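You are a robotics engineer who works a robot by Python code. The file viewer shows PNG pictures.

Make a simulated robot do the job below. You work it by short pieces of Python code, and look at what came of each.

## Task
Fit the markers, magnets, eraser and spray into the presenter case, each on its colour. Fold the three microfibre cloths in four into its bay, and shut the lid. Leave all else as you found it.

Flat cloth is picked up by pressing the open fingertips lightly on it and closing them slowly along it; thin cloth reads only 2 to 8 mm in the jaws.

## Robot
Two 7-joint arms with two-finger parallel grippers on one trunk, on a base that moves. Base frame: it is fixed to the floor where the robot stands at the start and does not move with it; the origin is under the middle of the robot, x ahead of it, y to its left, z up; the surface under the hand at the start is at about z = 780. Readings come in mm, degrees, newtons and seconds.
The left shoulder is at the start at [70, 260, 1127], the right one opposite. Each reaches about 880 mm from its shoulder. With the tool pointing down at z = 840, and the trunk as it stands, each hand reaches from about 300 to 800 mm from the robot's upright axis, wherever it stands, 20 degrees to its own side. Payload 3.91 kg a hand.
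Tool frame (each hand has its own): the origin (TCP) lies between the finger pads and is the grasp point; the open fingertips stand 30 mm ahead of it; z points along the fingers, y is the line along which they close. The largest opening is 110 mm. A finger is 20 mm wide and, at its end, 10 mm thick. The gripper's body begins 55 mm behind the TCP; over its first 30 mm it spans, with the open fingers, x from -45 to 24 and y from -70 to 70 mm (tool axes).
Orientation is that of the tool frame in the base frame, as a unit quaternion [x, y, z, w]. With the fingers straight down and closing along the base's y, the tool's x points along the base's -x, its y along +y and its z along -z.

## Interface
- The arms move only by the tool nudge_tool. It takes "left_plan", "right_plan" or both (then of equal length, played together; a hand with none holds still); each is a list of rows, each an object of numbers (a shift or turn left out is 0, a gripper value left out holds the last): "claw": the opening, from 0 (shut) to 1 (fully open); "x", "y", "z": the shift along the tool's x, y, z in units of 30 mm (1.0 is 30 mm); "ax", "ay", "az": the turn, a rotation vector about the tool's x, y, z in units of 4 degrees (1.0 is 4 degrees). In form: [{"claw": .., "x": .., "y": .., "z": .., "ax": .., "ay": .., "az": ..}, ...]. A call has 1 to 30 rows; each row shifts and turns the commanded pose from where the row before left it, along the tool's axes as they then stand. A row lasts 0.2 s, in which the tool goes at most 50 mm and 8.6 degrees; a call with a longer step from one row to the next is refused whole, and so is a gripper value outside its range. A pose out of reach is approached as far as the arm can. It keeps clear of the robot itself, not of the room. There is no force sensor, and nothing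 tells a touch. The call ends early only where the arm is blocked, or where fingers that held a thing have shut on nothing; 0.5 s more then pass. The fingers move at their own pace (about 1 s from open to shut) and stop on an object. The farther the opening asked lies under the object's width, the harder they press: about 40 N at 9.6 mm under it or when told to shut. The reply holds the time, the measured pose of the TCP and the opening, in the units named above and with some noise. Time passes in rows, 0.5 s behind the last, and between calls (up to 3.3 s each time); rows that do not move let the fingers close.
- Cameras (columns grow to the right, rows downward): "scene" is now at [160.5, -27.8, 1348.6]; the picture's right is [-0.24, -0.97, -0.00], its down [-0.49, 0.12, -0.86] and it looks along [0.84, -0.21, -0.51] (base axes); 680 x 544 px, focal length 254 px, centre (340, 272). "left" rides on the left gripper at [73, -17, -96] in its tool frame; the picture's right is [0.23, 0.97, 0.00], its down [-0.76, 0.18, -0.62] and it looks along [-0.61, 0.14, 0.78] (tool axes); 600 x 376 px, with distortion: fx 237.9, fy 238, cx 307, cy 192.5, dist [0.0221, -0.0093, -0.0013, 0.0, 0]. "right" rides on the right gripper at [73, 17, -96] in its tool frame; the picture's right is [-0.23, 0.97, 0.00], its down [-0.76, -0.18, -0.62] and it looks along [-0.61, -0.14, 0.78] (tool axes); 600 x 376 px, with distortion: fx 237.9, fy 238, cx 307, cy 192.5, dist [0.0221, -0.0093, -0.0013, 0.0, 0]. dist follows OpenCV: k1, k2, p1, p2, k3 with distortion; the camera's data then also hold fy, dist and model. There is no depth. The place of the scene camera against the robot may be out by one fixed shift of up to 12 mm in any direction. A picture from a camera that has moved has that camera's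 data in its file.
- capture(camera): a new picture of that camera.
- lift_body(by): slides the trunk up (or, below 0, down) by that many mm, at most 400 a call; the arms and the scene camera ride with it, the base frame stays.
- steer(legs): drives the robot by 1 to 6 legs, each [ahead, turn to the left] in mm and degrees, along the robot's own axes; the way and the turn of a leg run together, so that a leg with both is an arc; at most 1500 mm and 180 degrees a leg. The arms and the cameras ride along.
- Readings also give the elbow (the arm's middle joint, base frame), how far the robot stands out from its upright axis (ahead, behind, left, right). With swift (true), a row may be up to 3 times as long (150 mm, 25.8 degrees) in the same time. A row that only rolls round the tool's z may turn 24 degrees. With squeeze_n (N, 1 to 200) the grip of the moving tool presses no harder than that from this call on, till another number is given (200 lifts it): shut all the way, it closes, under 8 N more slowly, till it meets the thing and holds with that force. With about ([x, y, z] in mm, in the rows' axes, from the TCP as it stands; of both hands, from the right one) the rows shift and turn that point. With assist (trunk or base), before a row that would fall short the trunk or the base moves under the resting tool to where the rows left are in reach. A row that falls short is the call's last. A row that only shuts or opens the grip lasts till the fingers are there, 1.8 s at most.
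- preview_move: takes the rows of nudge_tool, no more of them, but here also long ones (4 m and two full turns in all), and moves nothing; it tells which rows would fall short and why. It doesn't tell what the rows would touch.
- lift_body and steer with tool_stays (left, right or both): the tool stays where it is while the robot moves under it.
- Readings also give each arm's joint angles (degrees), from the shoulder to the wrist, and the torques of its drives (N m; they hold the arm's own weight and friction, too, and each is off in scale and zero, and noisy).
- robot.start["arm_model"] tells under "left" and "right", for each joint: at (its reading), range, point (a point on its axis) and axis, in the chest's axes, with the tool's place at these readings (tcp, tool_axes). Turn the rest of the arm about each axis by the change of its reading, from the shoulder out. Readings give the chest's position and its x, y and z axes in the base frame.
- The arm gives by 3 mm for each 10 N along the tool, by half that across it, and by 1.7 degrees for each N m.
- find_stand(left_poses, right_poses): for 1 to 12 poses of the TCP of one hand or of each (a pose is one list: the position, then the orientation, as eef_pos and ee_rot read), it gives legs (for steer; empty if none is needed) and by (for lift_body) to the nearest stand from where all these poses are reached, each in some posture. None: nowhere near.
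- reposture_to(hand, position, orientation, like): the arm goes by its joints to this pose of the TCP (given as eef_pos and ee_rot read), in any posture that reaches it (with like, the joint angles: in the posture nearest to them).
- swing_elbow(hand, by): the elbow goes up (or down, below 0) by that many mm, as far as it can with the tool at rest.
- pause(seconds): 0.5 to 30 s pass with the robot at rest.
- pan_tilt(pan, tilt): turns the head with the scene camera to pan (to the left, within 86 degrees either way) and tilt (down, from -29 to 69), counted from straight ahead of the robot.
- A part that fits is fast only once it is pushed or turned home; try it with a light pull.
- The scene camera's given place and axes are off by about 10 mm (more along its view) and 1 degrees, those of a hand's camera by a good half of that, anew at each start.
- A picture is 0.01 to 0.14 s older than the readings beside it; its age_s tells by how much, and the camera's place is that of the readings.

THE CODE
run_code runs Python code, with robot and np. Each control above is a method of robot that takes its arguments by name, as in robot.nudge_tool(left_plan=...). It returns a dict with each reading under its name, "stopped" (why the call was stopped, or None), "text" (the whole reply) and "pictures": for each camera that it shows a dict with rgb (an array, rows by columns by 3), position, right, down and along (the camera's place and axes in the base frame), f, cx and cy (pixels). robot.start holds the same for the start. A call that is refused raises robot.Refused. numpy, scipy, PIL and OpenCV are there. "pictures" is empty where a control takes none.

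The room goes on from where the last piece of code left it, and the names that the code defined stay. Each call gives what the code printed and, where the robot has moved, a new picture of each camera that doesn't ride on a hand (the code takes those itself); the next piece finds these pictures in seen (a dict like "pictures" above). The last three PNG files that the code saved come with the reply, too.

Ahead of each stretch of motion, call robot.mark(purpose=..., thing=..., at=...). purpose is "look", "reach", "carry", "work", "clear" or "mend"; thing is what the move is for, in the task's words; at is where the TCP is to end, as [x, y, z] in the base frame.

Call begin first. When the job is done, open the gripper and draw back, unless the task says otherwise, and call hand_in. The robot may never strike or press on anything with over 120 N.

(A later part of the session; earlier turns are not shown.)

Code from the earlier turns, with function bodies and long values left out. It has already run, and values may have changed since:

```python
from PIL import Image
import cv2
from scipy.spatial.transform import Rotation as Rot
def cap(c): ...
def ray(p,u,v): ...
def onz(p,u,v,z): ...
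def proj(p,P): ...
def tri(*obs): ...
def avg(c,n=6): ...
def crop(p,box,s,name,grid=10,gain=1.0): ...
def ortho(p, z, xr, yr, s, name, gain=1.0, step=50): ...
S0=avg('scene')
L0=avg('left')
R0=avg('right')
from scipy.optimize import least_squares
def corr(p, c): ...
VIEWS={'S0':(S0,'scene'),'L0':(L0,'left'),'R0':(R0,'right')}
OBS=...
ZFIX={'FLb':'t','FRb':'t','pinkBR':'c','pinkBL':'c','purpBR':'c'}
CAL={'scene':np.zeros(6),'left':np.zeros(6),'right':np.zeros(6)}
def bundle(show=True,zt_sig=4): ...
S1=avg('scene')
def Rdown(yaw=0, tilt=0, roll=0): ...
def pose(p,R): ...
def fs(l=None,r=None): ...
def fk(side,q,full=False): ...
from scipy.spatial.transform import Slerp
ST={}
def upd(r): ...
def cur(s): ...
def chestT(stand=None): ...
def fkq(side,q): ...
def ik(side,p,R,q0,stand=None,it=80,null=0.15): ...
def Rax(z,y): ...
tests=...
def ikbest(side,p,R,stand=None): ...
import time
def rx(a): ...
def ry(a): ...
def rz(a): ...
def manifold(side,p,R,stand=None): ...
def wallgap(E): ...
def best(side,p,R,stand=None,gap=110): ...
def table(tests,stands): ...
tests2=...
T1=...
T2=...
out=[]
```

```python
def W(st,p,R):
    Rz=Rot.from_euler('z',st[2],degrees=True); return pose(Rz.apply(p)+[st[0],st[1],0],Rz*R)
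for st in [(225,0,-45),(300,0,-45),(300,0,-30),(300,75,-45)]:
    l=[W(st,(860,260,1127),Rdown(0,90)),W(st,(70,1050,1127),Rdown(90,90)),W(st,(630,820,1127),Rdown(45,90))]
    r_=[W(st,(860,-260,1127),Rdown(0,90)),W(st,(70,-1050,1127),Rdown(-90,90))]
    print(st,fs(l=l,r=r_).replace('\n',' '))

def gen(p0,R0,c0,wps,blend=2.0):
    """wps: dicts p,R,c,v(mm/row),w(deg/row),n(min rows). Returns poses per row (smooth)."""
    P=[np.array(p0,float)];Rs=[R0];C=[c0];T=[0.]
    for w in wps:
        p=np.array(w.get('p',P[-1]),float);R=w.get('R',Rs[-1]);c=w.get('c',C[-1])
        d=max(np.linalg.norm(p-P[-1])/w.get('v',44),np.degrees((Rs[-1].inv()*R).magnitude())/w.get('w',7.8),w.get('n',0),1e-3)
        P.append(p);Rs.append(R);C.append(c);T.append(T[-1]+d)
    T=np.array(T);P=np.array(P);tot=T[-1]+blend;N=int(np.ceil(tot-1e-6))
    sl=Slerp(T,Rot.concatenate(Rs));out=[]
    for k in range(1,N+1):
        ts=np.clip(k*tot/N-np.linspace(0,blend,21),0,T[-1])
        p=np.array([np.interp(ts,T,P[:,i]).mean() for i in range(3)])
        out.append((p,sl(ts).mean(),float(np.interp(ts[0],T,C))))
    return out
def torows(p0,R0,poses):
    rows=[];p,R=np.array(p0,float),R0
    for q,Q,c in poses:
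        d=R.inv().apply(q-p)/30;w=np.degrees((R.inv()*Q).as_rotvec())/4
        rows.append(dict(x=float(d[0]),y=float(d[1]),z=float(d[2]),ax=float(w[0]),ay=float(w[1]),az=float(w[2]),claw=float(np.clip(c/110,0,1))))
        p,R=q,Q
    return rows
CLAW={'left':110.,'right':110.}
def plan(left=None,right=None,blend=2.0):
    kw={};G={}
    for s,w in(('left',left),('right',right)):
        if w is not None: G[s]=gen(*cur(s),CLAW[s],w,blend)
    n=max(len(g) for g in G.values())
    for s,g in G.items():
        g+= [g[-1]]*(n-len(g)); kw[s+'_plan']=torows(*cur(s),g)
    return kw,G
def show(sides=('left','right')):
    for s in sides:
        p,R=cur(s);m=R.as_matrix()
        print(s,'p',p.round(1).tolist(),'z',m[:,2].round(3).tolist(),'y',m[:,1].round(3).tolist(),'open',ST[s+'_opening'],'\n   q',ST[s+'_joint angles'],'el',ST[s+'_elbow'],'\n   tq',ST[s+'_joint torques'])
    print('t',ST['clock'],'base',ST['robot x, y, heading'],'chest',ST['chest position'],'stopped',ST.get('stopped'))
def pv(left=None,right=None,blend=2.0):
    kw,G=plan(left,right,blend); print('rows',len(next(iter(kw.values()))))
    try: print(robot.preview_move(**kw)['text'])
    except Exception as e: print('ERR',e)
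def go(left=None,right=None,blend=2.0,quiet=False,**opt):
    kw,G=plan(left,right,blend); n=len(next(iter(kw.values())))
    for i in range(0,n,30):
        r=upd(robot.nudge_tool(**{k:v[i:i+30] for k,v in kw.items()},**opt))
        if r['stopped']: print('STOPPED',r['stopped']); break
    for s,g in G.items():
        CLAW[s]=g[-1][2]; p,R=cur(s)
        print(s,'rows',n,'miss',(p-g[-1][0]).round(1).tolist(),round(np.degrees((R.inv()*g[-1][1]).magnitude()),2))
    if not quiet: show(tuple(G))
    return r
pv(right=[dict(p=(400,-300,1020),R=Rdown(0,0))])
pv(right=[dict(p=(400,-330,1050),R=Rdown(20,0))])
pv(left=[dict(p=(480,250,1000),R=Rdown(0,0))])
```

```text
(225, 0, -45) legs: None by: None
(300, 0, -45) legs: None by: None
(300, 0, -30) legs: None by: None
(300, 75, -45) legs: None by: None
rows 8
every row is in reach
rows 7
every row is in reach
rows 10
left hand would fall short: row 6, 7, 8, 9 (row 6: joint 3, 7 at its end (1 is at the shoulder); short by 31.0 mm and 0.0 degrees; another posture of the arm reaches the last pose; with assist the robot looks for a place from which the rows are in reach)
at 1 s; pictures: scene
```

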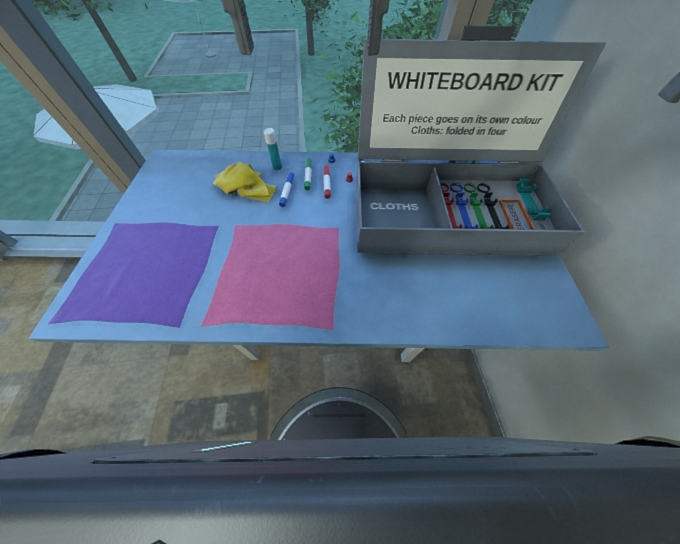

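```python
def stand_of(o):
    if o['legs'] is None: return None
    x,y,h=ST['robot x, y, heading']
    for a,t in o['legs']:
        if abs(t)>1e-6 and abs(a)>1e-6:
            r=a/np.radians(t); x+=r*(np.sin(np.radians(h+t))-np.sin(np.radians(h))); y-=r*(np.cos(np.radians(h+t))-np.cos(np.radians(h)))
        else: x+=a*np.cos(np.radians(h)); y+=a*np.sin(np.radians(h))
        h+=t
    return round(x),round(y),round(h),o['by']
for st in [(225,0,-45),(300,0,-45),(300,75,-45),(300,0,-60)]:
  for d in (740,790):
    l=[W(st,(70+d,260,1127),Rdown(0,90)),W(st,(70+d*.7,260+d*.7,1127),Rdown(45,90)),W(st,(70+d*.94,260-d*.34,1127),Rdown(-20,90))]
    try: print(st,d,stand_of(robot.find_stand(left_poses=l)))
    except Exception as e: print(e)
```

```text
(225, 0, -45) 740 (149, -1, -60, 0.0)
(225, 0, -45) 790 (149, -76, -60, 0.0)
(300, 0, -45) 740 None
(300, 0, -45) 790 None
(300, 75, -45) 740 (299, -1, -15, 0.0)
(300, 75, -45) 790 None
(300, 0, -60) 740 None
(300, 0, -60) 790 None
at 1 s; pictures: scene
```

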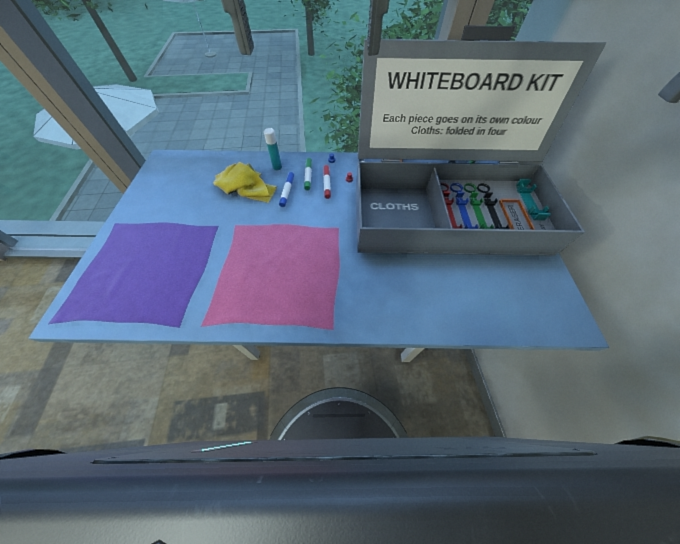

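```python
rng=np.random.default_rng(0);found={}
t0=time.time()
for k in range(60):
    st=(rng.uniform(200,300),rng.uniform(-40,80),rng.uniform(-65,-20));d=rng.uniform(730,800)
    l=[W(st,(70+d,260,1127),Rdown(0,90)),W(st,(70+d*.7,260+d*.7,1127),Rdown(45,90)),W(st,(70+d*.94,260-d*.34,1127),Rdown(-20,90))]
    s=stand_of(robot.find_stand(left_poses=l)); found[s]=found.get(s,0)+1
    if time.time()-t0>100: break
print(k,time.time()-t0); print(sorted([(s,n) for s,n in found.items() if s]),found.get(None))
```

```text
59 14.171321392059326
[((148, 74, -60, 0.0), 1), ((148, 149, -90, 0.0), 1), ((149, -151, -60, 0.0), 3), ((149, -76, -60, 0.0), 6), ((149, -1, -60, 0.0), 12), ((224, -1, -30, 0.0), 2), ((299, -1, -15, 0.0), 23)] 12
at 1 s; pictures: scene
```

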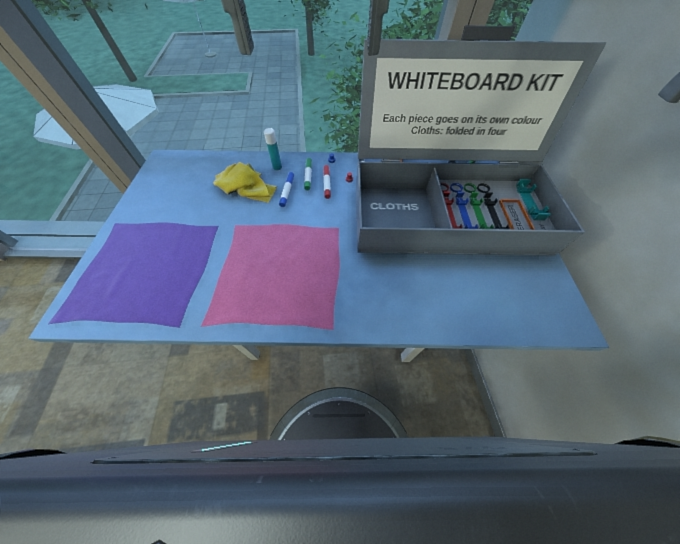

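```python
CASE_O=np.array([518.,-54.,780.]); CASE_YAW=-1.4
def caseR(): return Rot.from_euler('z',CASE_YAW,degrees=True)
def toC(P): return caseR().inv().apply(np.array(P,float)-CASE_O)   # x depth 0..237, y 0..-500, z above table
def fromC(P): return caseR().apply(np.array(P,float))+CASE_O
def boxd(P,lo,hi):
    d=np.maximum(np.array(lo)-P,P-np.array(hi)); return np.linalg.norm(np.maximum(d,0),axis=-1)+np.minimum(d.max(-1),0)
def lid_d(P,ang=105.3):
    C=toC(P)-[240,0,87]; a=np.radians(ang); u=np.array([-np.cos(a),0,np.sin(a)]); n=np.array([np.sin(a),0,np.cos(a)])
    L=np.c_[C@u,C[:,1],C@n]
    return np.minimum(boxd(L,[0,-500,-3],[245,0,4]),boxd(L,[240,-295,-3],[272,-205,6]))
def walls_d(P):
    C=toC(P); return np.min([boxd(C,*b) for b in [([0,-500,0],[4,0,84]),([233,-500,0],[237,0,84]),([0,-4,0],[237,0,84]),([0,-500,0],[237,-496,84]),([0,-213,0],[237,-209,80])]],0)
def handpts(side,op=40):
    g=[(x,y,z,0) for x in(-45,-10,24) for y in(-68,-34,0,34,68) for z in(-55,-80,-105)]
    g+=[(x,s*(op/2+t),z,0) for x in(-10,10) for s in(-1,1) for t,z in((0,30),(10,30),(12,0),(20,-10),(22,-50))]
    sy=17 if side=='right' else -17
    g+=[(0,0,-130,42),(0,0,-165,45),(0,0,-190,48),(85,sy,-112,24),(100,sy*1.3,-135,24)]
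    return np.array(g,float)
def armpts(side,p,R,E,W5,op=40):
    H=handpts(side,op); P=R.apply(H[:,:3])+p; r=H[:,3]
    t=np.linspace(0,1,6)[:,None]
    return np.r_[P,W5+(E-W5)*t],np.r_[r,np.full(6,52.)]
def clear(side,p,R,E,W5,op=40,ang=105.3):
    P,r=armpts(side,np.array(p,float),R,E,W5,op)
    return (lid_d(P,ang)-r).min(),(walls_d(P)-r).min()
for st in [(280,0,15,1380),(270,0,22,1380)]:
  print(st)
  for n,tp in(('magR',(793,-39,783)),('magB',(890,15,783))):
    for yaw in(0,-30,-60,-90):
      o=[]
      for tilt in(15,25,35):
        R=Rdown(yaw,tilt);p=np.array(tp)+[0,0,10*np.sin(np.radians(tilt))]-30*R.as_matrix()[:,2]
        Q,E,W5,mg=manifold('right',p,R,st);ok=(Q[:,1]<85)&(E[:,2]>960)
        if not ok.any(): o.append('-');continue
        k=np.argmax(np.where(ok,mg,-1));o.append(f't{tilt} mg{mg[k]:.0f} q3={Q[k,2]:.0f} q7={Q[k,6]:.0f} clr{np.round(clear("right",p,R,E[k],W5[k]))}')
      print(' ',n,yaw,' | '.join(o))
```

```text
(280, 0, 15, 1380)
  magR 0 t15 mg36 q3=-30 q7=91 clr[-11.   2.] | t25 mg44 q3=-64 q7=117 clr[-2.  0.] | t35 mg44 q3=-69 q7=51 clr[-3.  0.]
  magR -30 t15 mg29 q3=-30 q7=127 clr[-10.  -1.] | t25 mg29 q3=-61 q7=49 clr[-2. -1.] | t35 mg25 q3=-83 q7=65 clr[-1.  1.]
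  magR -60 t15 mg22 q3=-125 q7=-123 clr[-1.  3.] | t25 mg18 q3=-64 q7=67 clr[-0.  8.] | t35 mg14 q3=-78 q7=71 clr[14. 13.]
  magR -90 t15 mg20 q3=-125 q7=-99 clr[-1. 14.] | t25 mg15 q3=-54 q7=81 clr[16. 14.] | t35 mg15 q3=-42 q7=-156 clr[10. 15.]
  magB 0 t15 mg33 q3=-55 q7=109 clr[-55.  76.] | t25 mg38 q3=-74 q7=121 clr[-32.  67.] | t35 mg40 q3=-80 q7=109 clr[-19.  44.]
  magB -30 t15 mg27 q3=-57 q7=141 clr[-32.  73.] | t25 mg28 q3=-56 q7=127 clr[-20.  67.] | t35 mg28 q3=-68 q7=119 clr[ 9. 64.]
  magB -60 t15 mg21 q3=-39 q7=144 clr[-21.  87.] | t25 mg18 q3=-47 q7=133 clr[10. 89.] | t35 mg13 q3=-57 q7=129 clr[47. 89.]
  magB -90 t15 mg16 q3=-30 q7=151 clr[-11.  87.] | - | -
(270, 0, 22, 1380)
  magR 0 t15 mg35 q3=-20 q7=91 clr[-11.   2.] | t25 mg43 q3=-58 q7=119 clr[-2.  0.] | t35 mg44 q3=-65 q7=49 clr[-3.  0.]
  magR -30 t15 mg27 q3=-20 q7=127 clr[-11.  -1.] | t25 mg27 q3=-58 q7=51 clr[-2. -1.] | t35 mg23 q3=-83 q7=67 clr[-1.  1.]
  magR -60 t15 mg23 q3=-124 q7=-119 clr[-1.  3.] | t25 mg16 q3=-131 q7=-111 clr[-0.  8.] | t35 mg12 q3=-55 q7=129 clr[14. 13.]
  magR -90 t15 mg21 q3=-123 q7=-95 clr[-1. 14.] | t25 mg14 q3=-133 q7=-93 clr[16. 14.] | t35 mg10 q3=-60 q7=81 clr[33. 15.]
  magB 0 t15 mg37 q3=-34 q7=95 clr[-48.  76.] | t25 mg45 q3=-60 q7=113 clr[-39.  67.] | t35 mg48 q3=-79 q7=117 clr[-24.  44.]
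  magB -30 t15 mg34 q3=-36 q7=127 clr[-47.  73.] | t25 mg36 q3=-51 q7=135 clr[-27.  67.] | t35 mg35 q3=-64 q7=135 clr[-3. 64.]
  magB -60 t15 mg28 q3=-29 q7=143 clr[-25.  87.] | t25 mg27 q3=-40 q7=145 clr[-7. 89.] | t35 mg24 q3=-51 q7=135 clr[26. 89.]
  magB -90 t15 mg23 q3=-21 q7=147 clr[-15.  87.] | t25 mg19 q3=-31 q7=149 clr[19. 99.] | -
at 1 s; pictures: none, as the robot has not moved
```

```python
def tipose(tp,R,extra=0):
    return np.array(tp,float)+[0,0,extra]-30*R.as_matrix()[:,2]
def scan(side,st,name,tp,yaws,tilts,op=30):
    for yaw in yaws:
      o=[]
      for tilt in tilts:
        R=Rdown(yaw,tilt);p=tipose(tp,R,10*abs(np.sin(np.radians(tilt))))
        Q,E,W5,mg=manifold(side,p,R,st);ok=(Q[:,1]<85)&(E[:,2]>960)&(wallgap(E)>100)
        if not ok.any(): o.append('-');continue
        k=np.argmax(np.where(ok,mg,-1));o.append(f't{tilt} mg{mg[k]:.0f} q3={Q[k,2]:.0f} q7={Q[k,6]:.0f} clr{np.round(clear(side,p,R,E[k],W5[k],op))}')
      print(' ',side,name,yaw,' | '.join(o))
st=(250,0,-25,1370)
scan('left',st,'ringR',(710,-297,820),(0,-20,-40),(15,25))
scan('left',st,'ringB',(710,-336,820),(0,-20,-40),(15,25))
scan('left',st,'magR',(793,-39,788),(-60,-90),(15,25))
scan('left',st,'magB',(890,15,788),(-30,-60,-90),(15,25))
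T3=T2+[('right','markR',(780,30,812),Rdown()),('right','markG',(815,90,812),Rdown()),('right','markB',(750,150,812),Rdown(-8)),('right','markGup',(815,90,900),Rdown()),('right','laneR',(615,-295,850),Rdown())]
table(T3,[(250,0,15,1370),(250,0,20,1370),(250,0,25,1370),(250,0,20,1330),(270,0,20,1370)])
```

```text
left ringR 0 t15 mg7 q3=-50 q7=103 clr[28. -2.] | t25 mg9 q3=-63 q7=103 clr[44. -2.]
  left ringR -20 t15 mg10 q3=-53 q7=101 clr[10. -2.] | t25 mg15 q3=-65 q7=98 clr[26. -2.]
  left ringR -40 t15 mg14 q3=-63 q7=98 clr[-1. -0.] | t25 mg20 q3=-70 q7=94 clr[7. 0.]
  left ringB 0 - | t25 mg0 q3=-64 q7=99 clr[43. 24.]
  left ringB -20 t15 mg4 q3=-52 q7=85 clr[ 9. 17.] | t25 mg8 q3=-65 q7=91 clr[25. 18.]
  left ringB -40 t15 mg7 q3=-53 q7=75 clr[ 0. 11.] | t25 mg13 q3=-68 q7=85 clr[ 6. 11.]
  left magR -60 t15 mg42 q3=-105 q7=100 clr[-2.  8.] | t25 mg53 q3=-93 q7=85 clr[-0. 11.]
  left magR -90 t15 mg42 q3=-105 q7=68 clr[ 1. 17.] | t25 mg49 q3=-98 q7=59 clr[16. 18.]
  left magB -30 t15 mg42 q3=-105 q7=121 clr[54. 73.] | t25 mg52 q3=-94 q7=110 clr[55. 68.]
  left magB -60 t15 mg44 q3=-103 q7=87 clr[63. 88.] | t25 mg53 q3=-92 q7=77 clr[69. 90.]
  left magB -90 t15 mg42 q3=-105 q7=55 clr[76. 88.] | t25 mg48 q3=-98 q7=49 clr[ 88. 100.]
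                   250,0,15,1370    250,0,20,1370    250,0,25,1370    250,0,20,1330    270,0,20,1370
r magG                 56 j3=-91        59 j3=-83        61 j3=-70        56 j3=-89        61 j3=-86
r markK                 28 j3=-1          26 j3=9        25 j3=-95       21 j3=-101        23 j3=-96
r markKup             15 j3=-103        13 j3=-98        11 j3=-94         9 j3=-99        10 j3=-96
r eraser              30 j3=-109       30 j3=-104       29 j3=-100       25 j3=-106       28 j3=-101
r laneK                16 j3=-12       30 j3=-117        31 j3=-31        15 j3=132          22 j3=4
r laneKup              18 j3=126        14 j3=126        15 j3=132         5 j3=142        14 j3=133
r erSlot               13 j3=134         20 j3=17         15 j3=30        16 j3=131         18 j3=21
r ringK                 39 j3=-4         33 j3=16        36 j3=-40         29 j3=18         31 j3=22
r spraySlot             12 j3=60         19 j3=14         19 j3=25        13 j3=134         16 j3=20
r stage                 16 j3=22       26 j3=-114       27 j3=-109         10 j3=47       19 j3=-128
r spray                27 j3=-87        33 j3=-88        39 j3=-89        36 j3=-86        34 j3=-90
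l lidOpen              18 j3=-96        9 j3=-100                -        13 j3=-97        14 j3=-99
l lidShut              34 j3=-94        29 j3=-94        24 j3=-97        32 j3=-93        31 j3=-93
r markR                21 j3=-16         21 j3=-5          21 j3=4        15 j3=-13         20 j3=-3
r markG                17 j3=-39        23 j3=-29        24 j3=-14        19 j3=-10        22 j3=-24
r markB                12 j3=-43        18 j3=-41        20 j3=-22        13 j3=-18        17 j3=-37
r markGup             13 j3=-103        12 j3=-15        10 j3=-11         5 j3=-15        10 j3=-17
r laneR                25 j3=-84        25 j3=-73        23 j3=-34        17 j3=-80        22 j3=-70
at 1 s; pictures: none, as the robot has not moved
```

```python
def plane_img(p,O,U,V,ur,vr,s,name=None,gain=1.0,step=10):
    us=np.arange(ur[0],ur[1],1/s);vs=np.arange(vr[0],vr[1],1/s);A,B=np.meshgrid(us,vs)
    P=np.array(O)+A.ravel()[:,None]*np.array(U)+B.ravel()[:,None]*np.array(V)
    uv=proj(p,P).reshape(*A.shape,2).astype(np.float32)
    a=cv2.remap(p['rgb'],uv[...,0],uv[...,1],cv2.INTER_CUBIC);a=np.clip(a*gain,0,255).astype(np.uint8)
    if step:
        b=a.copy()
        for u in range(int(np.ceil(ur[0]/step)*step),int(ur[1]),step): c=int(round((u-ur[0])*s));cv2.line(b,(c,0),(c,a.shape[0]),(255,255,255),1)
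        for v in range(int(np.ceil(vr[0]/step)*step),int(vr[1]),step): r=int(round((v-vr[0])*s));cv2.line(b,(0,r),(a.shape[1],r),(255,255,255),1)
        a=cv2.addWeighted(a,.8,b,.2,0)
        for u in range(int(np.ceil(ur[0]/step)*step),int(ur[1]),step): cv2.putText(a,str(u),(int((u-ur[0])*s)+2,12),0,.4,(255,255,0),1)
        for v in range(int(np.ceil(vr[0]/step)*step),int(vr[1]),step): cv2.putText(a,str(v),(2,int((v-vr[0])*s)-2),0,.4,(255,255,0),1)
    if name: Image.fromarray(a).save(name)
    return a
for s,P_,nm in(('left',L0,'a.png'),('right',R0,'b.png')):
    p,R=np.array(robot.start[s+'_eef_pos']),Rot.from_quat(robot.start[s+'_ee_rot']);m=R.as_matrix()
    plane_img(corr(P_,CAL[s]),p+10*m[:,0],m[:,1],m[:,2],(-95,95),(-65,45),7,nm,gain=1.6)
crop(S0,(120,130,310,290),6,'c.png',gain=1.7)
```

```text
at 1 s; pictures: a.png, b.png, c.png
```

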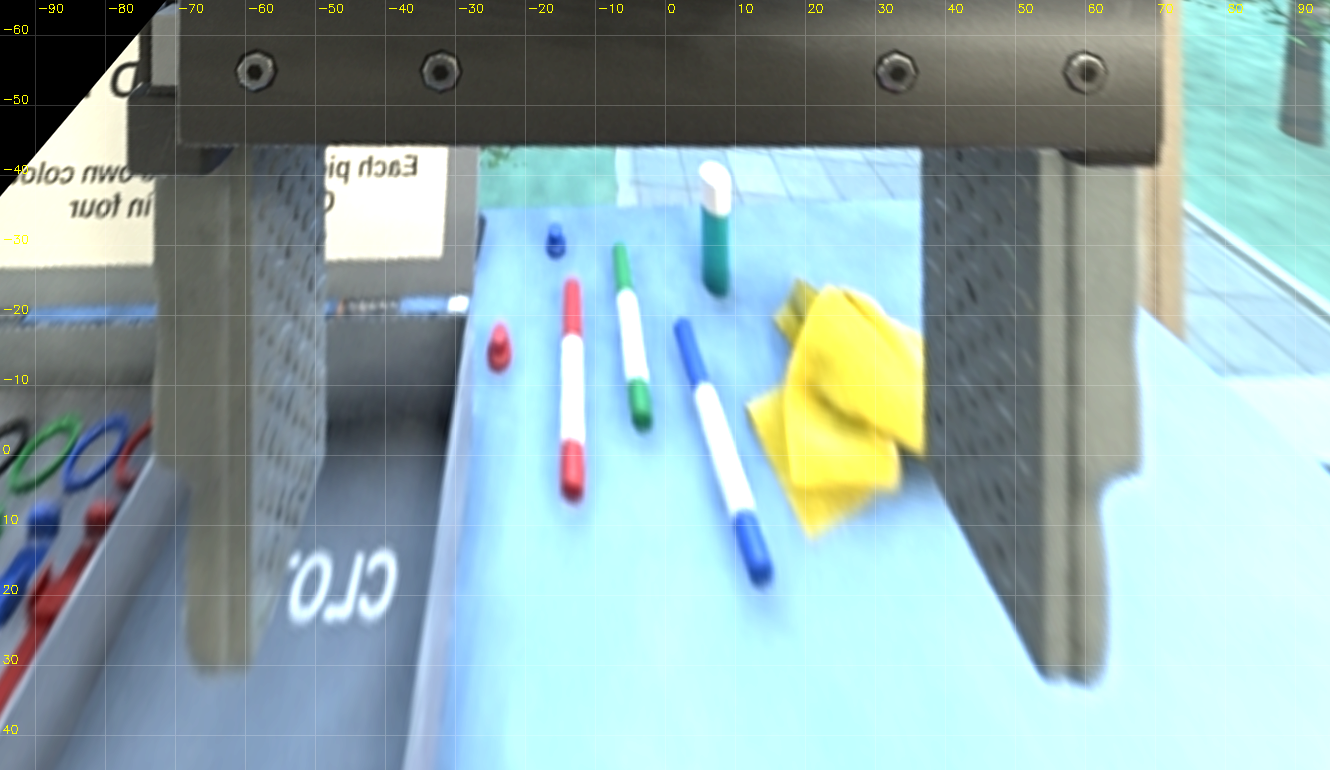

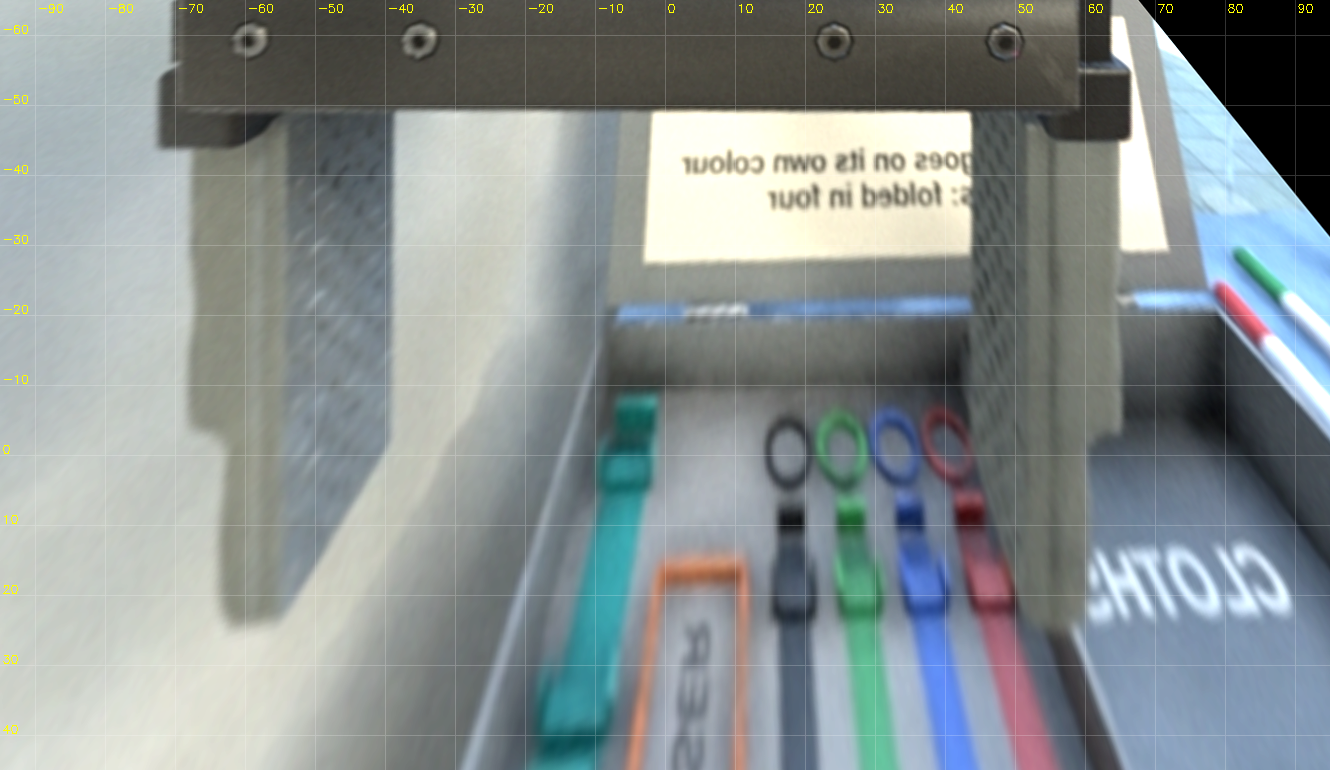

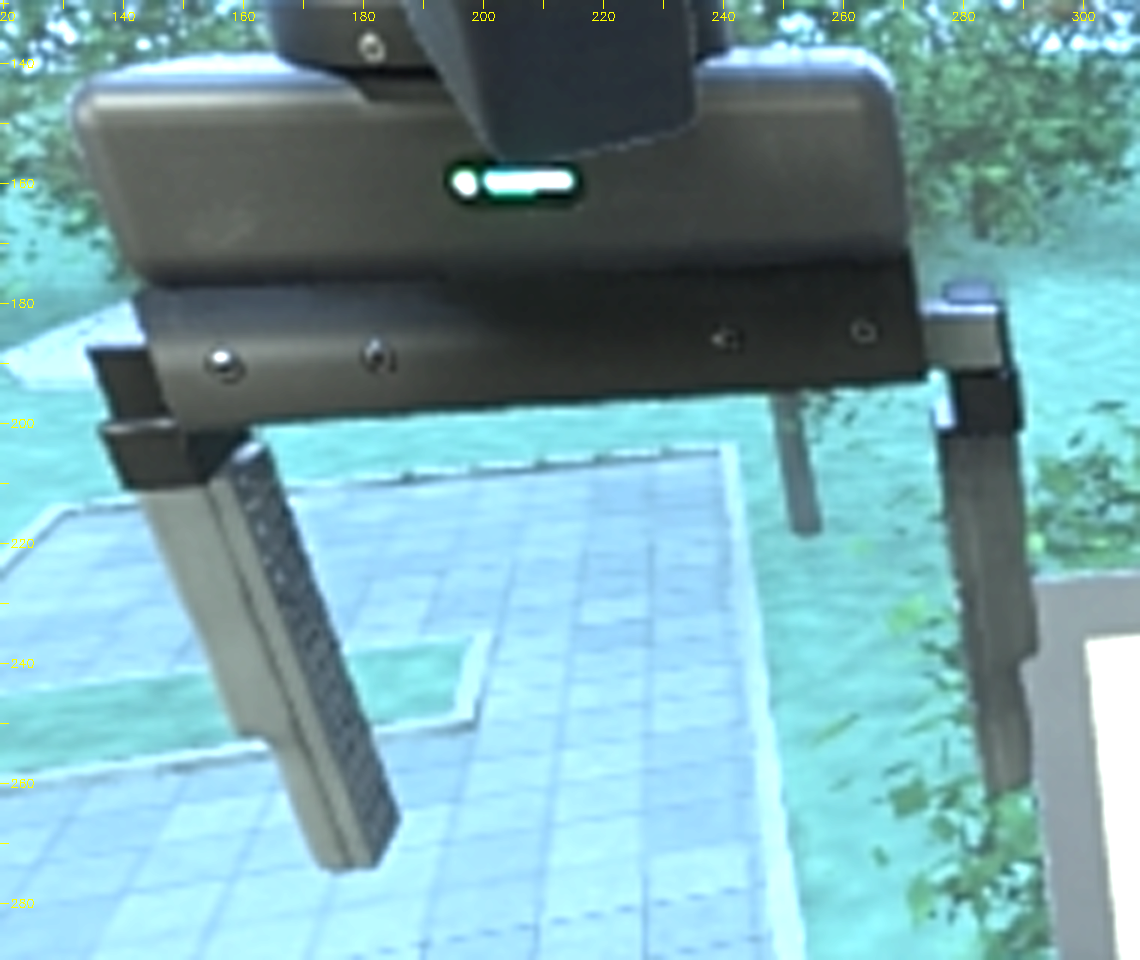

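```python
def toolcam(p,pos,R):
    q=dict(p);q['position']=R.inv().apply(np.array(p['position'])-pos)
    for k in('right','down','along'): q[k]=R.inv().apply(p[k])
    return q
TC={};FING=[];SCREW=[]
raw={'left':([(-59.7,31),(53.3,32.3),(-48.8,.8),(36.8,0)],[(-58.5,-54.8),(-32,-54.8),(33,-54.7),(60,-54.6)]),
     'right':([(-55,23.5),(51,24.5),(-39.2,-2),None],[(-59.3,-59.2),(-35.2,-59.1),(24.2,-59),(48.5,-58.9)])}
for s,P_ in(('left',L0),('right',R0)):
    TC[s]=toolcam(P_,np.array(robot.start[s+'_eef_pos']),Rot.from_quat(robot.start[s+'_ee_rot']))
    print(s,{k:np.round(TC[s][k],4).tolist() for k in('position','right','down','along')})
    c=corr(TC[s],CAL[s])
    for o,X in zip(raw[s][0],[(10,-55,30),(10,55,30),(-10,-55,30),(-10,55,30)]):
        if o: FING.append((s,np.array(X,float),proj(c,(10,*o))[0]))
    for i,o in enumerate(raw[s][1]): SCREW.append((s,i,proj(c,(10,*o))[0]))
crop(S1,(340,10,620,270),5,'a.png',gain=1.3)
crop(S1,(190,110,370,240),7,'b.png',gain=1.1)
```

```text
left {'position': [73.1, -17.7, -96.2], 'right': [0.2278, 0.9737, -0.0005], 'down': [-0.7616, 0.1778, -0.6232], 'along': [-0.6067, 0.1424, 0.782]}
right {'position': [72.6325, 16.0615, -96.6325], 'right': [-0.2267, 0.9741, -0.0014], 'down': [-0.7618, -0.1782, -0.6228], 'along': [-0.6069, -0.14, 0.7823]}
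at 1 s; pictures: a.png, b.png
```

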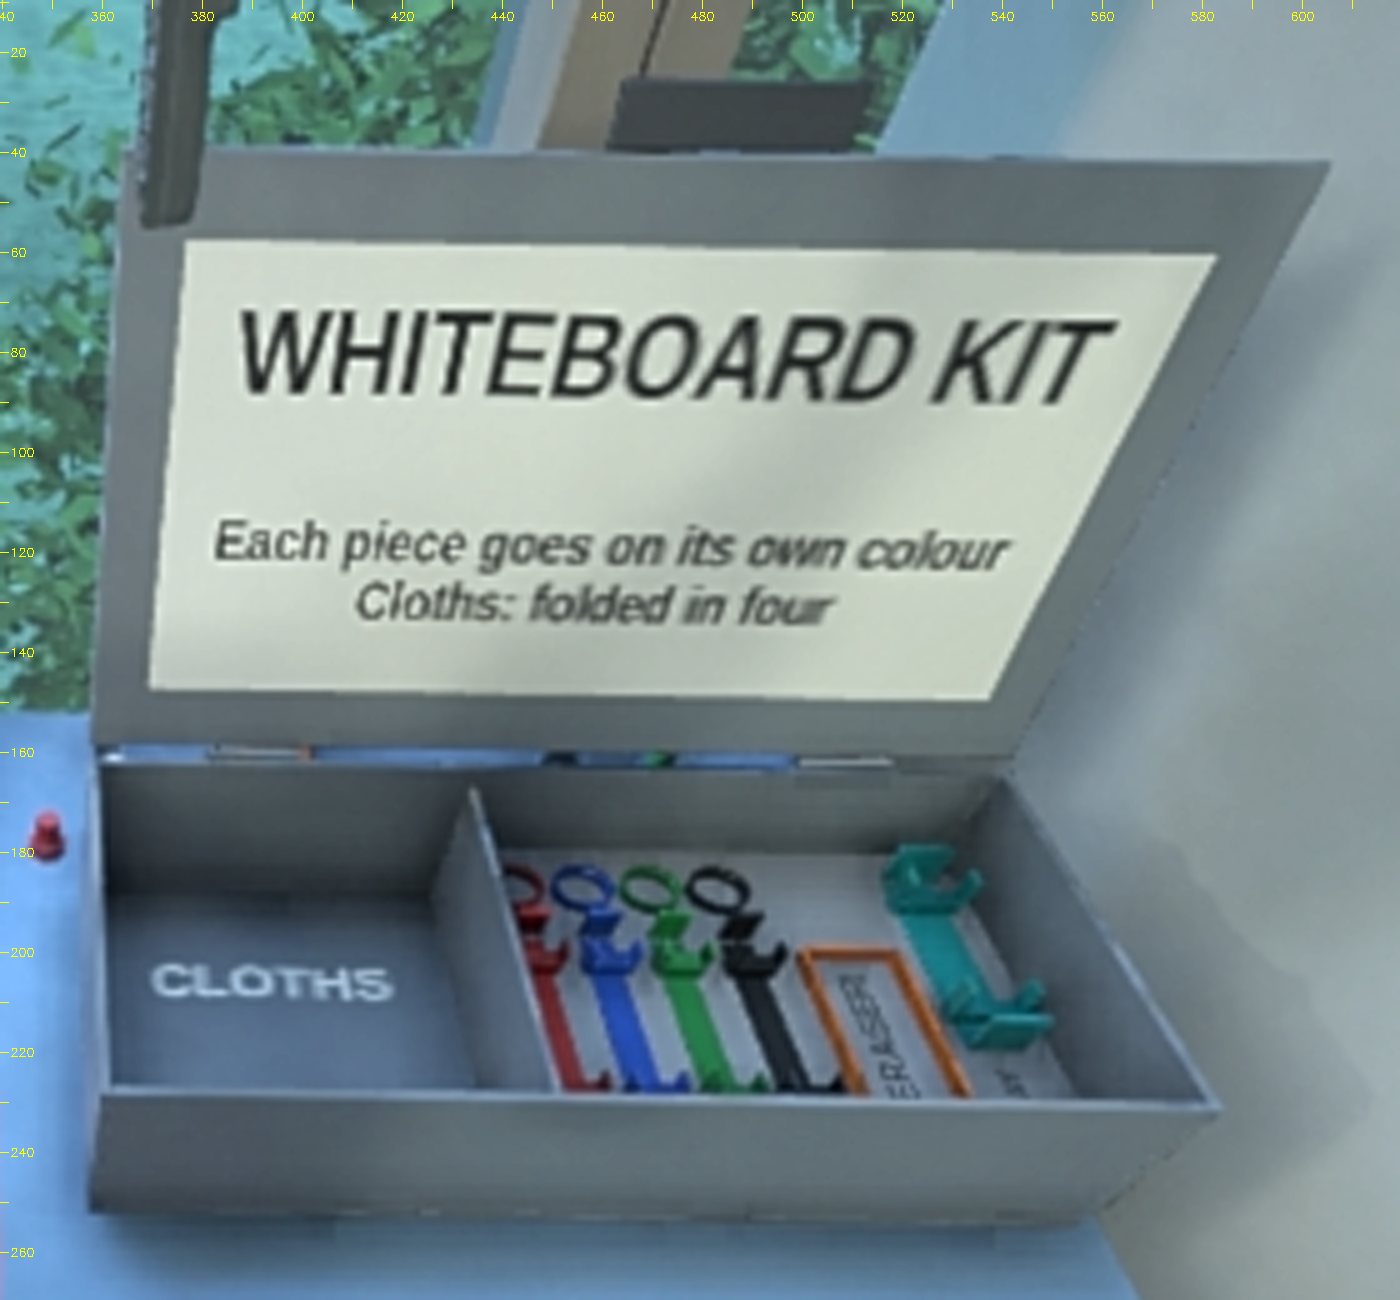

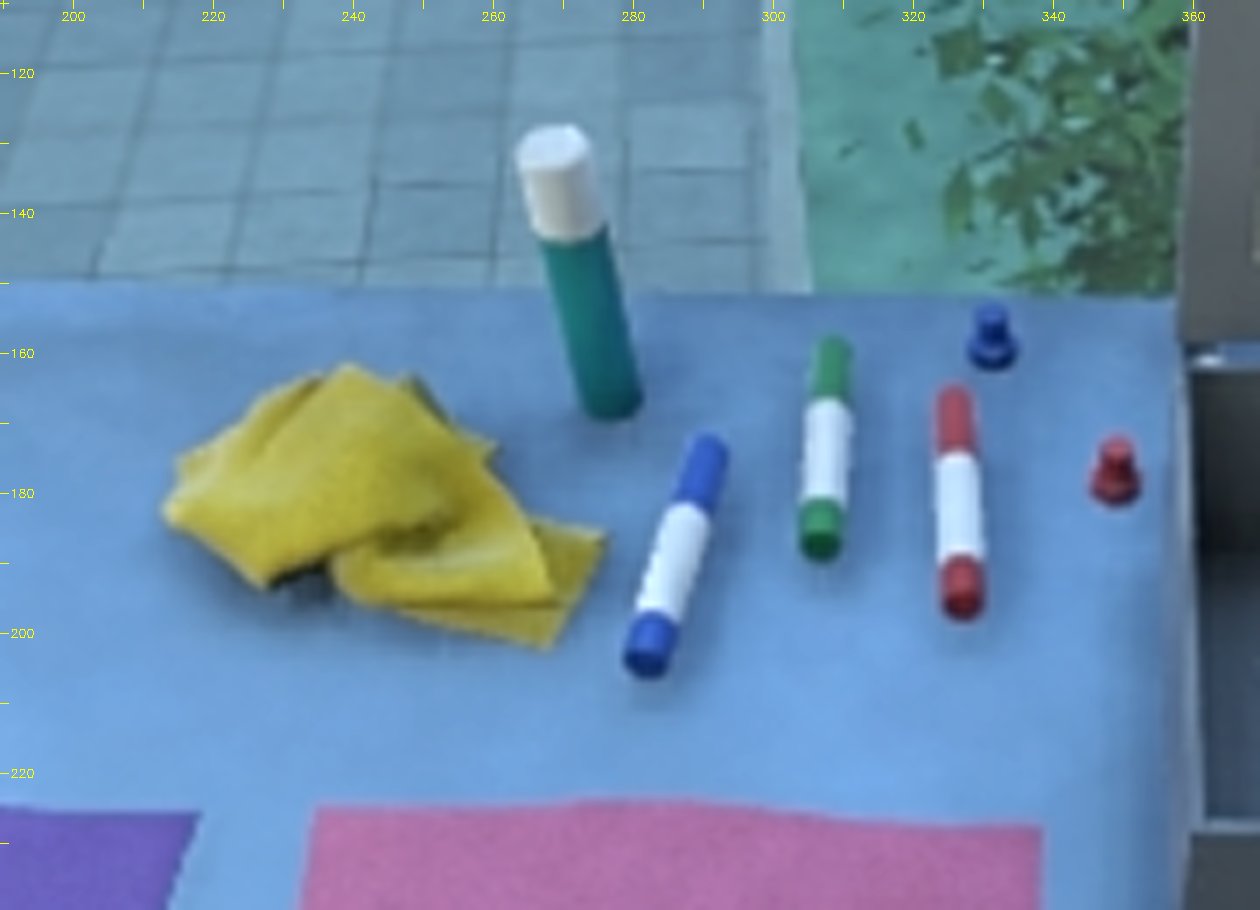

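```python
for n,uv in {'FLt':(359.5,227.8),'FLb':(357.5,252),'FRt':(584,231.8),'DFt':(451,228.5),'BLt':(358.8,162.5),'BRt':(541,164.3),'ringK':(483,187.3),'ringG':(469.6,187.3),'ringB':(456.2,187),
 'erBL':(499.8,200),'erBR':(519,200.3),'pinkBR':(338.3,227.7),'pinkBL':(234.4,224.8),'purpBR':(218.3,225.7),'labBL':(369.2,147.2),'labBR':(537.3,149.5),'labTL':(376.7,57.5),'sprTop':(268.8,131),'magB':(331.3,154.3),'magR':(349,173.3)}.items(): OBS[n]['S1']=uv
OBS['labTR']={'S0':(444.5,223.3),'S1':(583,60.5)}
OBS['lidTR']={'S0':(453,213),'S1':(605.8,41.8)}
OBS['tabR']={'S0':(392,210.3),'S1':(514.5,25.8)}
OBS['tabL']={'S0':(360,212.5),'S1':(464,25.3)}
del OBS['redM'],OBS['grnM'],OBS['DFt']
PT={}
def bundle(show=True,zt_sig=4,zt0=780):
    names=list(OBS)
    X0=[tri(*[(corr(VIEWS[v][0],CAL[VIEWS[v][1]]),*uv) for v,uv in OBS[n].items()])[0] for n in names]
    x0=np.r_[CAL['scene'],CAL['left'],CAL['right'],780,25,-62,49,27,np.ravel(X0)]
    def res(x,det=False):
        C={'scene':x[0:6],'left':x[6:12],'right':x[12:18]};zt=x[18];sx,sz,y1,y2=x[19:23];X=x[23:].reshape(-1,3)
        r=[];D={}
        for v,(p,c) in VIEWS.items():
            idx=[i for i,n in enumerate(names) if v in OBS[n]]
            if not idx: continue
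            e=proj(corr(p,C[c]),X[idx])-np.array([OBS[names[i]][v] for i in idx]); r+=list(e.ravel()/.5)
            for i,ee in zip(idx,e): D[names[i],v]=ee
        for n,P in zip(names,X):
            if n in ZFIX: r.append((P[2]-zt-(2 if ZFIX[n]=='c' else 0))/1.0)
        T={s:corr(TC[s],C[s]) for s in TC};fe=[]
        for s,P,uv in FING: e=proj(T[s],P)[0]-uv;r+=list(e/1.2);fe.append(e)
        for s,i,uv in SCREW: e=proj(T[s],(sx,[-y1,-y2,y2,y1][i],sz))[0]-uv;r+=list(e/.7);fe.append(e)
        D['f']=np.array(fe)
        r+=list(C['scene']/[8,8,12,.7,.7,.7])+list(C['left']/[3.5,3.5,5,.45,.45,.45])+list(C['right']/[3.5,3.5,5,.45,.45,.45])+[(zt-zt0)/zt_sig,(sx-24)/3]
        return D if det else np.array(r)
    s=least_squares(res,x0,loss='soft_l1',f_scale=2)
    x=s.x
    CAL['scene'],CAL['left'],CAL['right']=x[0:6],x[6:12],x[12:18]
    D=res(x,True);PT.update(dict(zip(names,x[23:].reshape(-1,3))))
    print({k:v.round(2).tolist() for k,v in CAL.items()},'zt',x[18].round(1),'screw',x[19:23].round(1)); print('fing',D['f'].round(1).tolist())
    if show:
        for n in names: print(n,PT[n].round(1),{v:D[n,v].round(1).tolist() for v in OBS[n]})
bundle()
```

```text
{'scene': [-0.34, -8.67, 0.05, -1.32, 0.56, 0.27], 'left': [3.79, 4.89, 2.64, 0.37, 0.56, -0.33], 'right': [0.98, -5.0, -0.83, 0.44, -0.76, -0.31]} zt 776.2 screw [ 21.9 -64.2  45.7  25.1]
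fing [[2.3, 0.1], [-0.2, 0.4], [0.7, 1.9], [-1.8, 0.3], [1.4, -1.8], [0.4, -0.7], [1.2, -0.1], [-0.1, -0.4], [-0.0, -0.3], [0.2, 0.2], [-0.3, 0.4], [-0.2, -0.5], [0.1, -0.2], [-0.1, 0.2], [0.0, 0.6]]
FLt [517.  -51.1 865.8] {'S0': [0.5, 0.3], 'L0': [1.3, -0.3], 'R0': [0.1, 0.4], 'S1': [0.6, -0.4]}
FLb [515.  -50.3 776.1] {'S0': [0.2, -0.1], 'L0': [0.1, -0.1], 'R0': [-0.2, -0.3], 'S1': [-0.3, -0.7]}
FRt [ 503.2 -549.6  867.4] {'S0': [0.4, 0.3], 'R0': [-0.2, -0.2], 'S1': [-0.4, -0.9]}
FRb [ 501.5 -552.   777. ] {'S0': [-1.2, 1.0], 'R0': [-0.7, 0.2]}
BLt [751.  -59.1 863.7] {'S0': [-0.4, -0.1], 'L0': [-0.2, 0.1], 'R0': [-0.3, -0.9], 'S1': [-0.1, -0.8]}
BRt [ 737.1 -551.9  865.5] {'S0': [0.5, 0.1], 'R0': [0.1, 0.1], 'S1': [-0.2, -0.1]}
ringK [ 704.2 -410.   814.9] {'S0': [-0.1, 0.3], 'L0': [-0.1, 0.1], 'R0': [0.2, 0.3], 'S1': [0.1, 0.3]}
ringG [ 705.2 -372.1  815.5] {'S0': [-0.1, 0.5], 'L0': [-0.1, 0.1], 'R0': [0.1, 0.1], 'S1': [0.1, -0.1]}
ringB [ 705.5 -333.6  816.1] {'S0': [-0.0, 0.3], 'L0': [-0.3, 0.3], 'R0': [0.0, -0.1], 'S1': [-0.1, -0.0]}
erBL [ 653.8 -439.4  816.1] {'S0': [-0.1, 0.8], 'L0': [-0.4, 0.3], 'R0': [0.1, 0.1], 'S1': [-0.1, 0.1]}
erBR [ 652.8 -490.1  817. ] {'S0': [0.1, 0.4], 'L0': [-0.1, -0.2], 'R0': [-0.0, 0.3], 'S1': [-0.4, -0.3]}
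erFL [ 538.3 -434.8  817.2] {'L0': [-0.1, 0.5], 'R0': [-0.1, -0.6]}
erFR [ 536.4 -486.1  820. ] {'L0': [0.1, -0.4], 'R0': [0.1, 0.5]}
pinkBR [593.3  -2.4 777.9] {'S0': [-0.4, -0.0], 'L0': [-0.4, -0.4], 'S1': [-0.1, -0.5]}
pinkBL [603.7 278.3 778. ] {'S0': [0.1, -0.3], 'L0': [0.4, -0.3], 'S1': [0.1, -0.2]}
purpBR [600.4 322.2 778. ] {'S0': [0.5, -0.3], 'L0': [0.4, -0.3], 'S1': [-0.4, -0.1]}
labBL [766.4 -85.4 896.7] {'S0': [0.5, 0.3], 'L0': [0.2, 0.2], 'R0': [0.0, -0.1], 'S1': [0.0, -0.2]}
labBR [ 755.9 -528.9  896.6] {'S0': [0.0, 0.2], 'R0': [-0.0, -0.0], 'S1': [-0.0, -0.1]}
labTL [ 816.8  -86.5 1070.5] {'S0': [0.2, 0.6], 'R0': [0.0, 0.2], 'S1': [-0.1, -0.0]}
sprTop [849.7 192.1 892. ] {'S0': [0.4, 0.8], 'L0': [0.1, 0.2], 'S1': [-0.2, -0.4]}
magB [881.9  17.6 796.2] {'S0': [0.0, -0.0], 'L0': [0.2, 0.0], 'S1': [0.2, -0.0]}
magR [785.8 -36.4 799.4] {'S0': [-0.2, 0.2], 'L0': [-0.0, 0.1], 'S1': [0.2, -0.1]}
labTR [ 819.  -541.  1065.5] {'S0': [0.1, 0.0], 'S1': [-0.0, -0.0]}
lidTR [ 819.6 -563.1 1097.1] {'S0': [-0.1, -0.0], 'S1': [0.0, 0.0]}
tabR [ 825.8 -359.  1119.9] {'S0': [0.4, 0.1], 'S1': [-0.2, -0.1]}
tabL [ 857.2 -269.4 1111.4] {'S0': [-0.4, -0.1], 'S1': [0.3, 0.1]}
at 1 s; pictures: none, as the robot has not moved
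```

```python
STB=(250,0,-25,1370)
def to_now(st,p,R):
    # pose that becomes (p,R) once the base stands at st
    x,y,h=ST['robot x, y, heading'];A=Rot.from_euler('z',h-st[2],degrees=True)
    return A.apply(np.array(p,float)-[st[0],st[1],0])+[x,y,0],A*R
pL,RL=np.array([770,110,1010.]),Rdown(-85,20)
Q,E,W5,mg=manifold('left',pL,RL,STB);k=np.argmax(np.where(Q[:,1]<85,mg,-1));qL=Q[k];print(qL.round(),E[k].round(),mg[k])
pn,Rn=to_now(STB,pL,RL);print(pn.round())
robot.mark(purpose='reach',thing='red magnet',at=[786,-25,815])
upd(robot.lift_body(by=243));show()
pv(right=[dict(p=(420,-310,1380),R=Rdown(10,0))])
```

```text
[ 66.  64. -83. 122. -62. -14.  80.] [ 722.  429. 1296.] 22.178022186104016
[ 423.  319. 1010.]
left p [456.6, 27.2, 1475.3] z [0.0, 0.0, -1.0] y [0.0, 1.0, 0.0] open 110.0 
   q [161.8, -6.2, -139.8, 87.2, -25.6, 73.4, -164.6] el [209.0, 200.0, 1718.0] 
   tq [14.42, 5.53, 0.57, -6.25, 0.14, 0.11, 0.05]
right p [459.7, -436.1, 1432.5] z [0.0, 0.0, -1.0] y [0.002, 1.0, 0.0] open 110.0 
   q [-20.4, 146.6, 27.8, 90.3, -83.4, 51.4, 118.4] el [208.0, -456.0, 1664.0] 
   tq [17.55, 13.46, 4.16, -3.85, -0.21, 0.16, 0.06]
t 4.9 base [-1.4, -1.1, 0.1] chest [0.5, -0.3, 1369.5] stopped None
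rows 6
every row is in reach
at 5 s; pictures: scene
```

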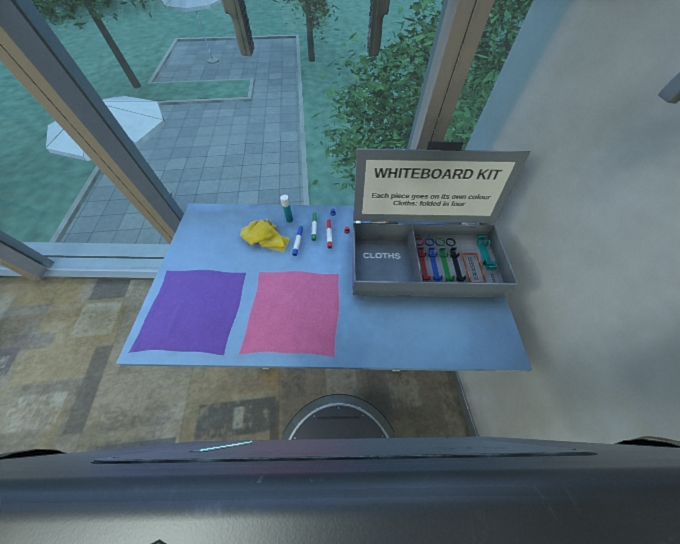

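```python
S2=avg('scene');L1=avg('left');R1=avg('right')
VIEWS.update(S2=(S2,'scene'),L1=(L1,'left'),R1=(R1,'right'))
robot.mark(purpose='clear',thing='right hand, away from the wall',at=[420,-310,1380])
go(right=[dict(p=(420,-310,1380),R=Rdown(10,0))])
robot.mark(purpose='reach',thing='red magnet',at=[786,-25,815])
r=upd(robot.reposture_to(hand='left',position=[float(v) for v in pn],orientation=[float(v) for v in Rn.as_quat()],like=[float(v) for v in qL]))
show()
```

```text
right rows 6 miss [-0.4, -0.2, 0.4] 0.26
right p [419.6, -310.2, 1380.4] z [-0.004, 0.002, -1.0] y [-0.173, 0.985, 0.002] open 110.0 
   q [-22.5, 144.6, 45.2, 116.7, -69.8, 46.4, 148.1] el [213.0, -462.0, 1658.0] 
   tq [15.67, 8.01, 4.81, -4.09, -0.08, 0.19, -0.02]
t 6.6 base [-1.4, -1.1, 0.1] chest [0.4, -0.3, 1369.4] stopped None
left p [423.2, 319.7, 1009.6] z [0.17, -0.296, -0.94] y [0.866, 0.501, -0.001] open 110.0 
   q [67.2, 64.5, -85.1, 121.9, -61.0, -14.0, 80.3] el [247.0, 588.0, 1299.0] 
   tq [13.96, 3.46, 6.82, 1.87, 0.85, 0.01, 0.05]
right p [419.7, -309.8, 1380.5] z [-0.004, 0.002, -1.0] y [-0.173, 0.985, 0.002] open 110.0 
   q [-22.7, 144.5, 45.3, 116.8, -69.6, 46.2, 148.3] el [214.0, -462.0, 1658.0] 
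   tq [15.89, 9.23, 4.6, -4.06, -0.2, 0.11, 0.03]
t 11.7 base [-1.4, -1.1, 0.1] chest [0.2, 0.0, 1370.8] stopped None
at 12 s; pictures: scene
```

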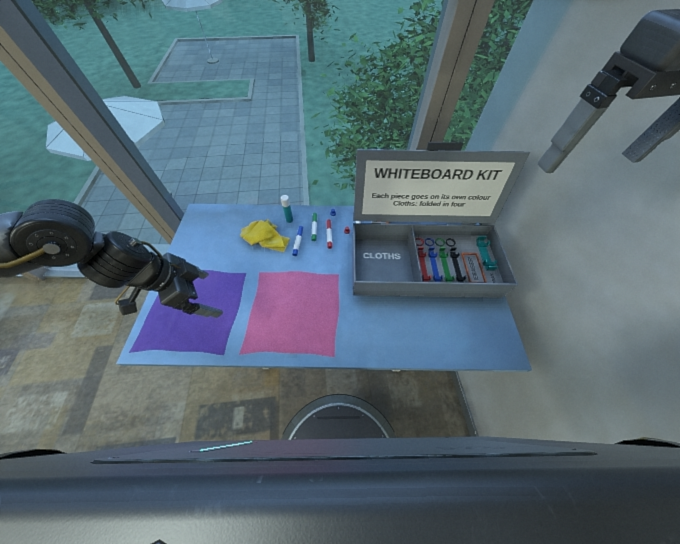

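```python
L2=avg('left');VIEWS['L2']=(L2,'left');crop(L2,(0,0,600,376),2,'a.png',grid=20,gain=1.3)
```

```text
at 12 s; pictures: a.png
```

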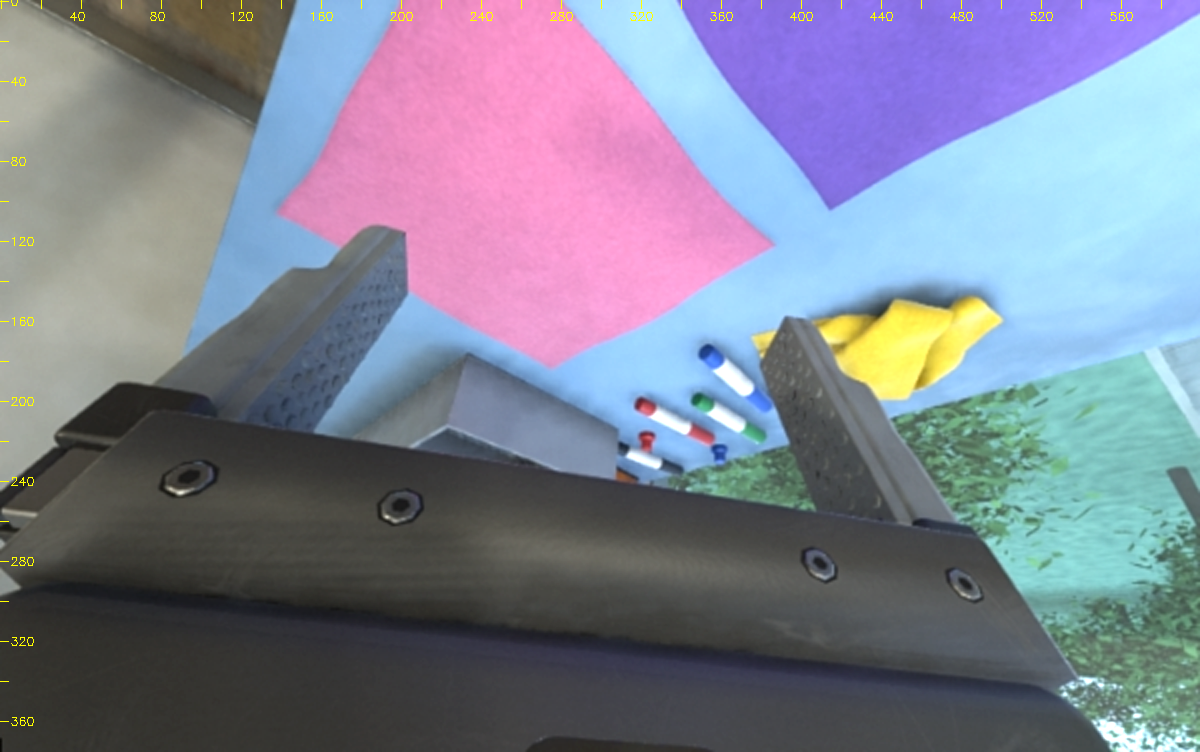

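```python
r=upd(robot.steer(legs=[[247,0],[0,-25]]));print(r['text'])
S3=avg('scene');L3=avg('left');R3=avg('right');VIEWS.update(S3=(S3,'scene'),L3=(L3,'left'),R3=(R3,'right'))
crop(L3,(0,0,600,376),2,'a.png',grid=20,gain=1.2)
crop(R3,(0,0,600,376),2,'b.png',grid=20,gain=1.3)
```

```text
clock: 15.4
left_eef_pos: [766.4, 113.0, 1009.8]
left_ee_rot: [0.664, 0.727, -0.117, 0.128]
left_opening: 110.0
left_joint angles: [67.2, 64.5, -85.1, 122.0, -61.0, -14.1, 80.3]
left_joint torques: [13.63, 4.63, 6.83, 2.49, 0.84, 0.01, 0.08]
left_elbow: [720.0, 431.0, 1299.0]
right_eef_pos: [499.7, -456.4, 1380.7]
right_ee_rot: [0.129, 0.992, 0.0, 0.001]
right_opening: 110.0
right_joint angles: [-22.6, 144.4, 45.4, 117.1, -69.5, 46.0, 148.6]
right_joint torques: [15.42, 8.67, 4.81, -4.21, -0.1, 0.05, 0.07]
right_elbow: [249.1, -509.0, 1658.0]
trunk travel left (down, up): [-881.0, 59.0]
robot x, y, heading: [251.2, 0.1, -24.9]
stands out: [490.0, 280.0, 660.0, 540.0]
chest position: [248.9, 0.4, 1370.8]
chest axes: [[0.908, -0.419, 0.0], [0.419, 0.908, -0.0001], [0.0, 0.0001, 1.0]]
head pan, tilt: [0.0, 58.0]
at 15 s; pictures: scene, a.png, b.png
```

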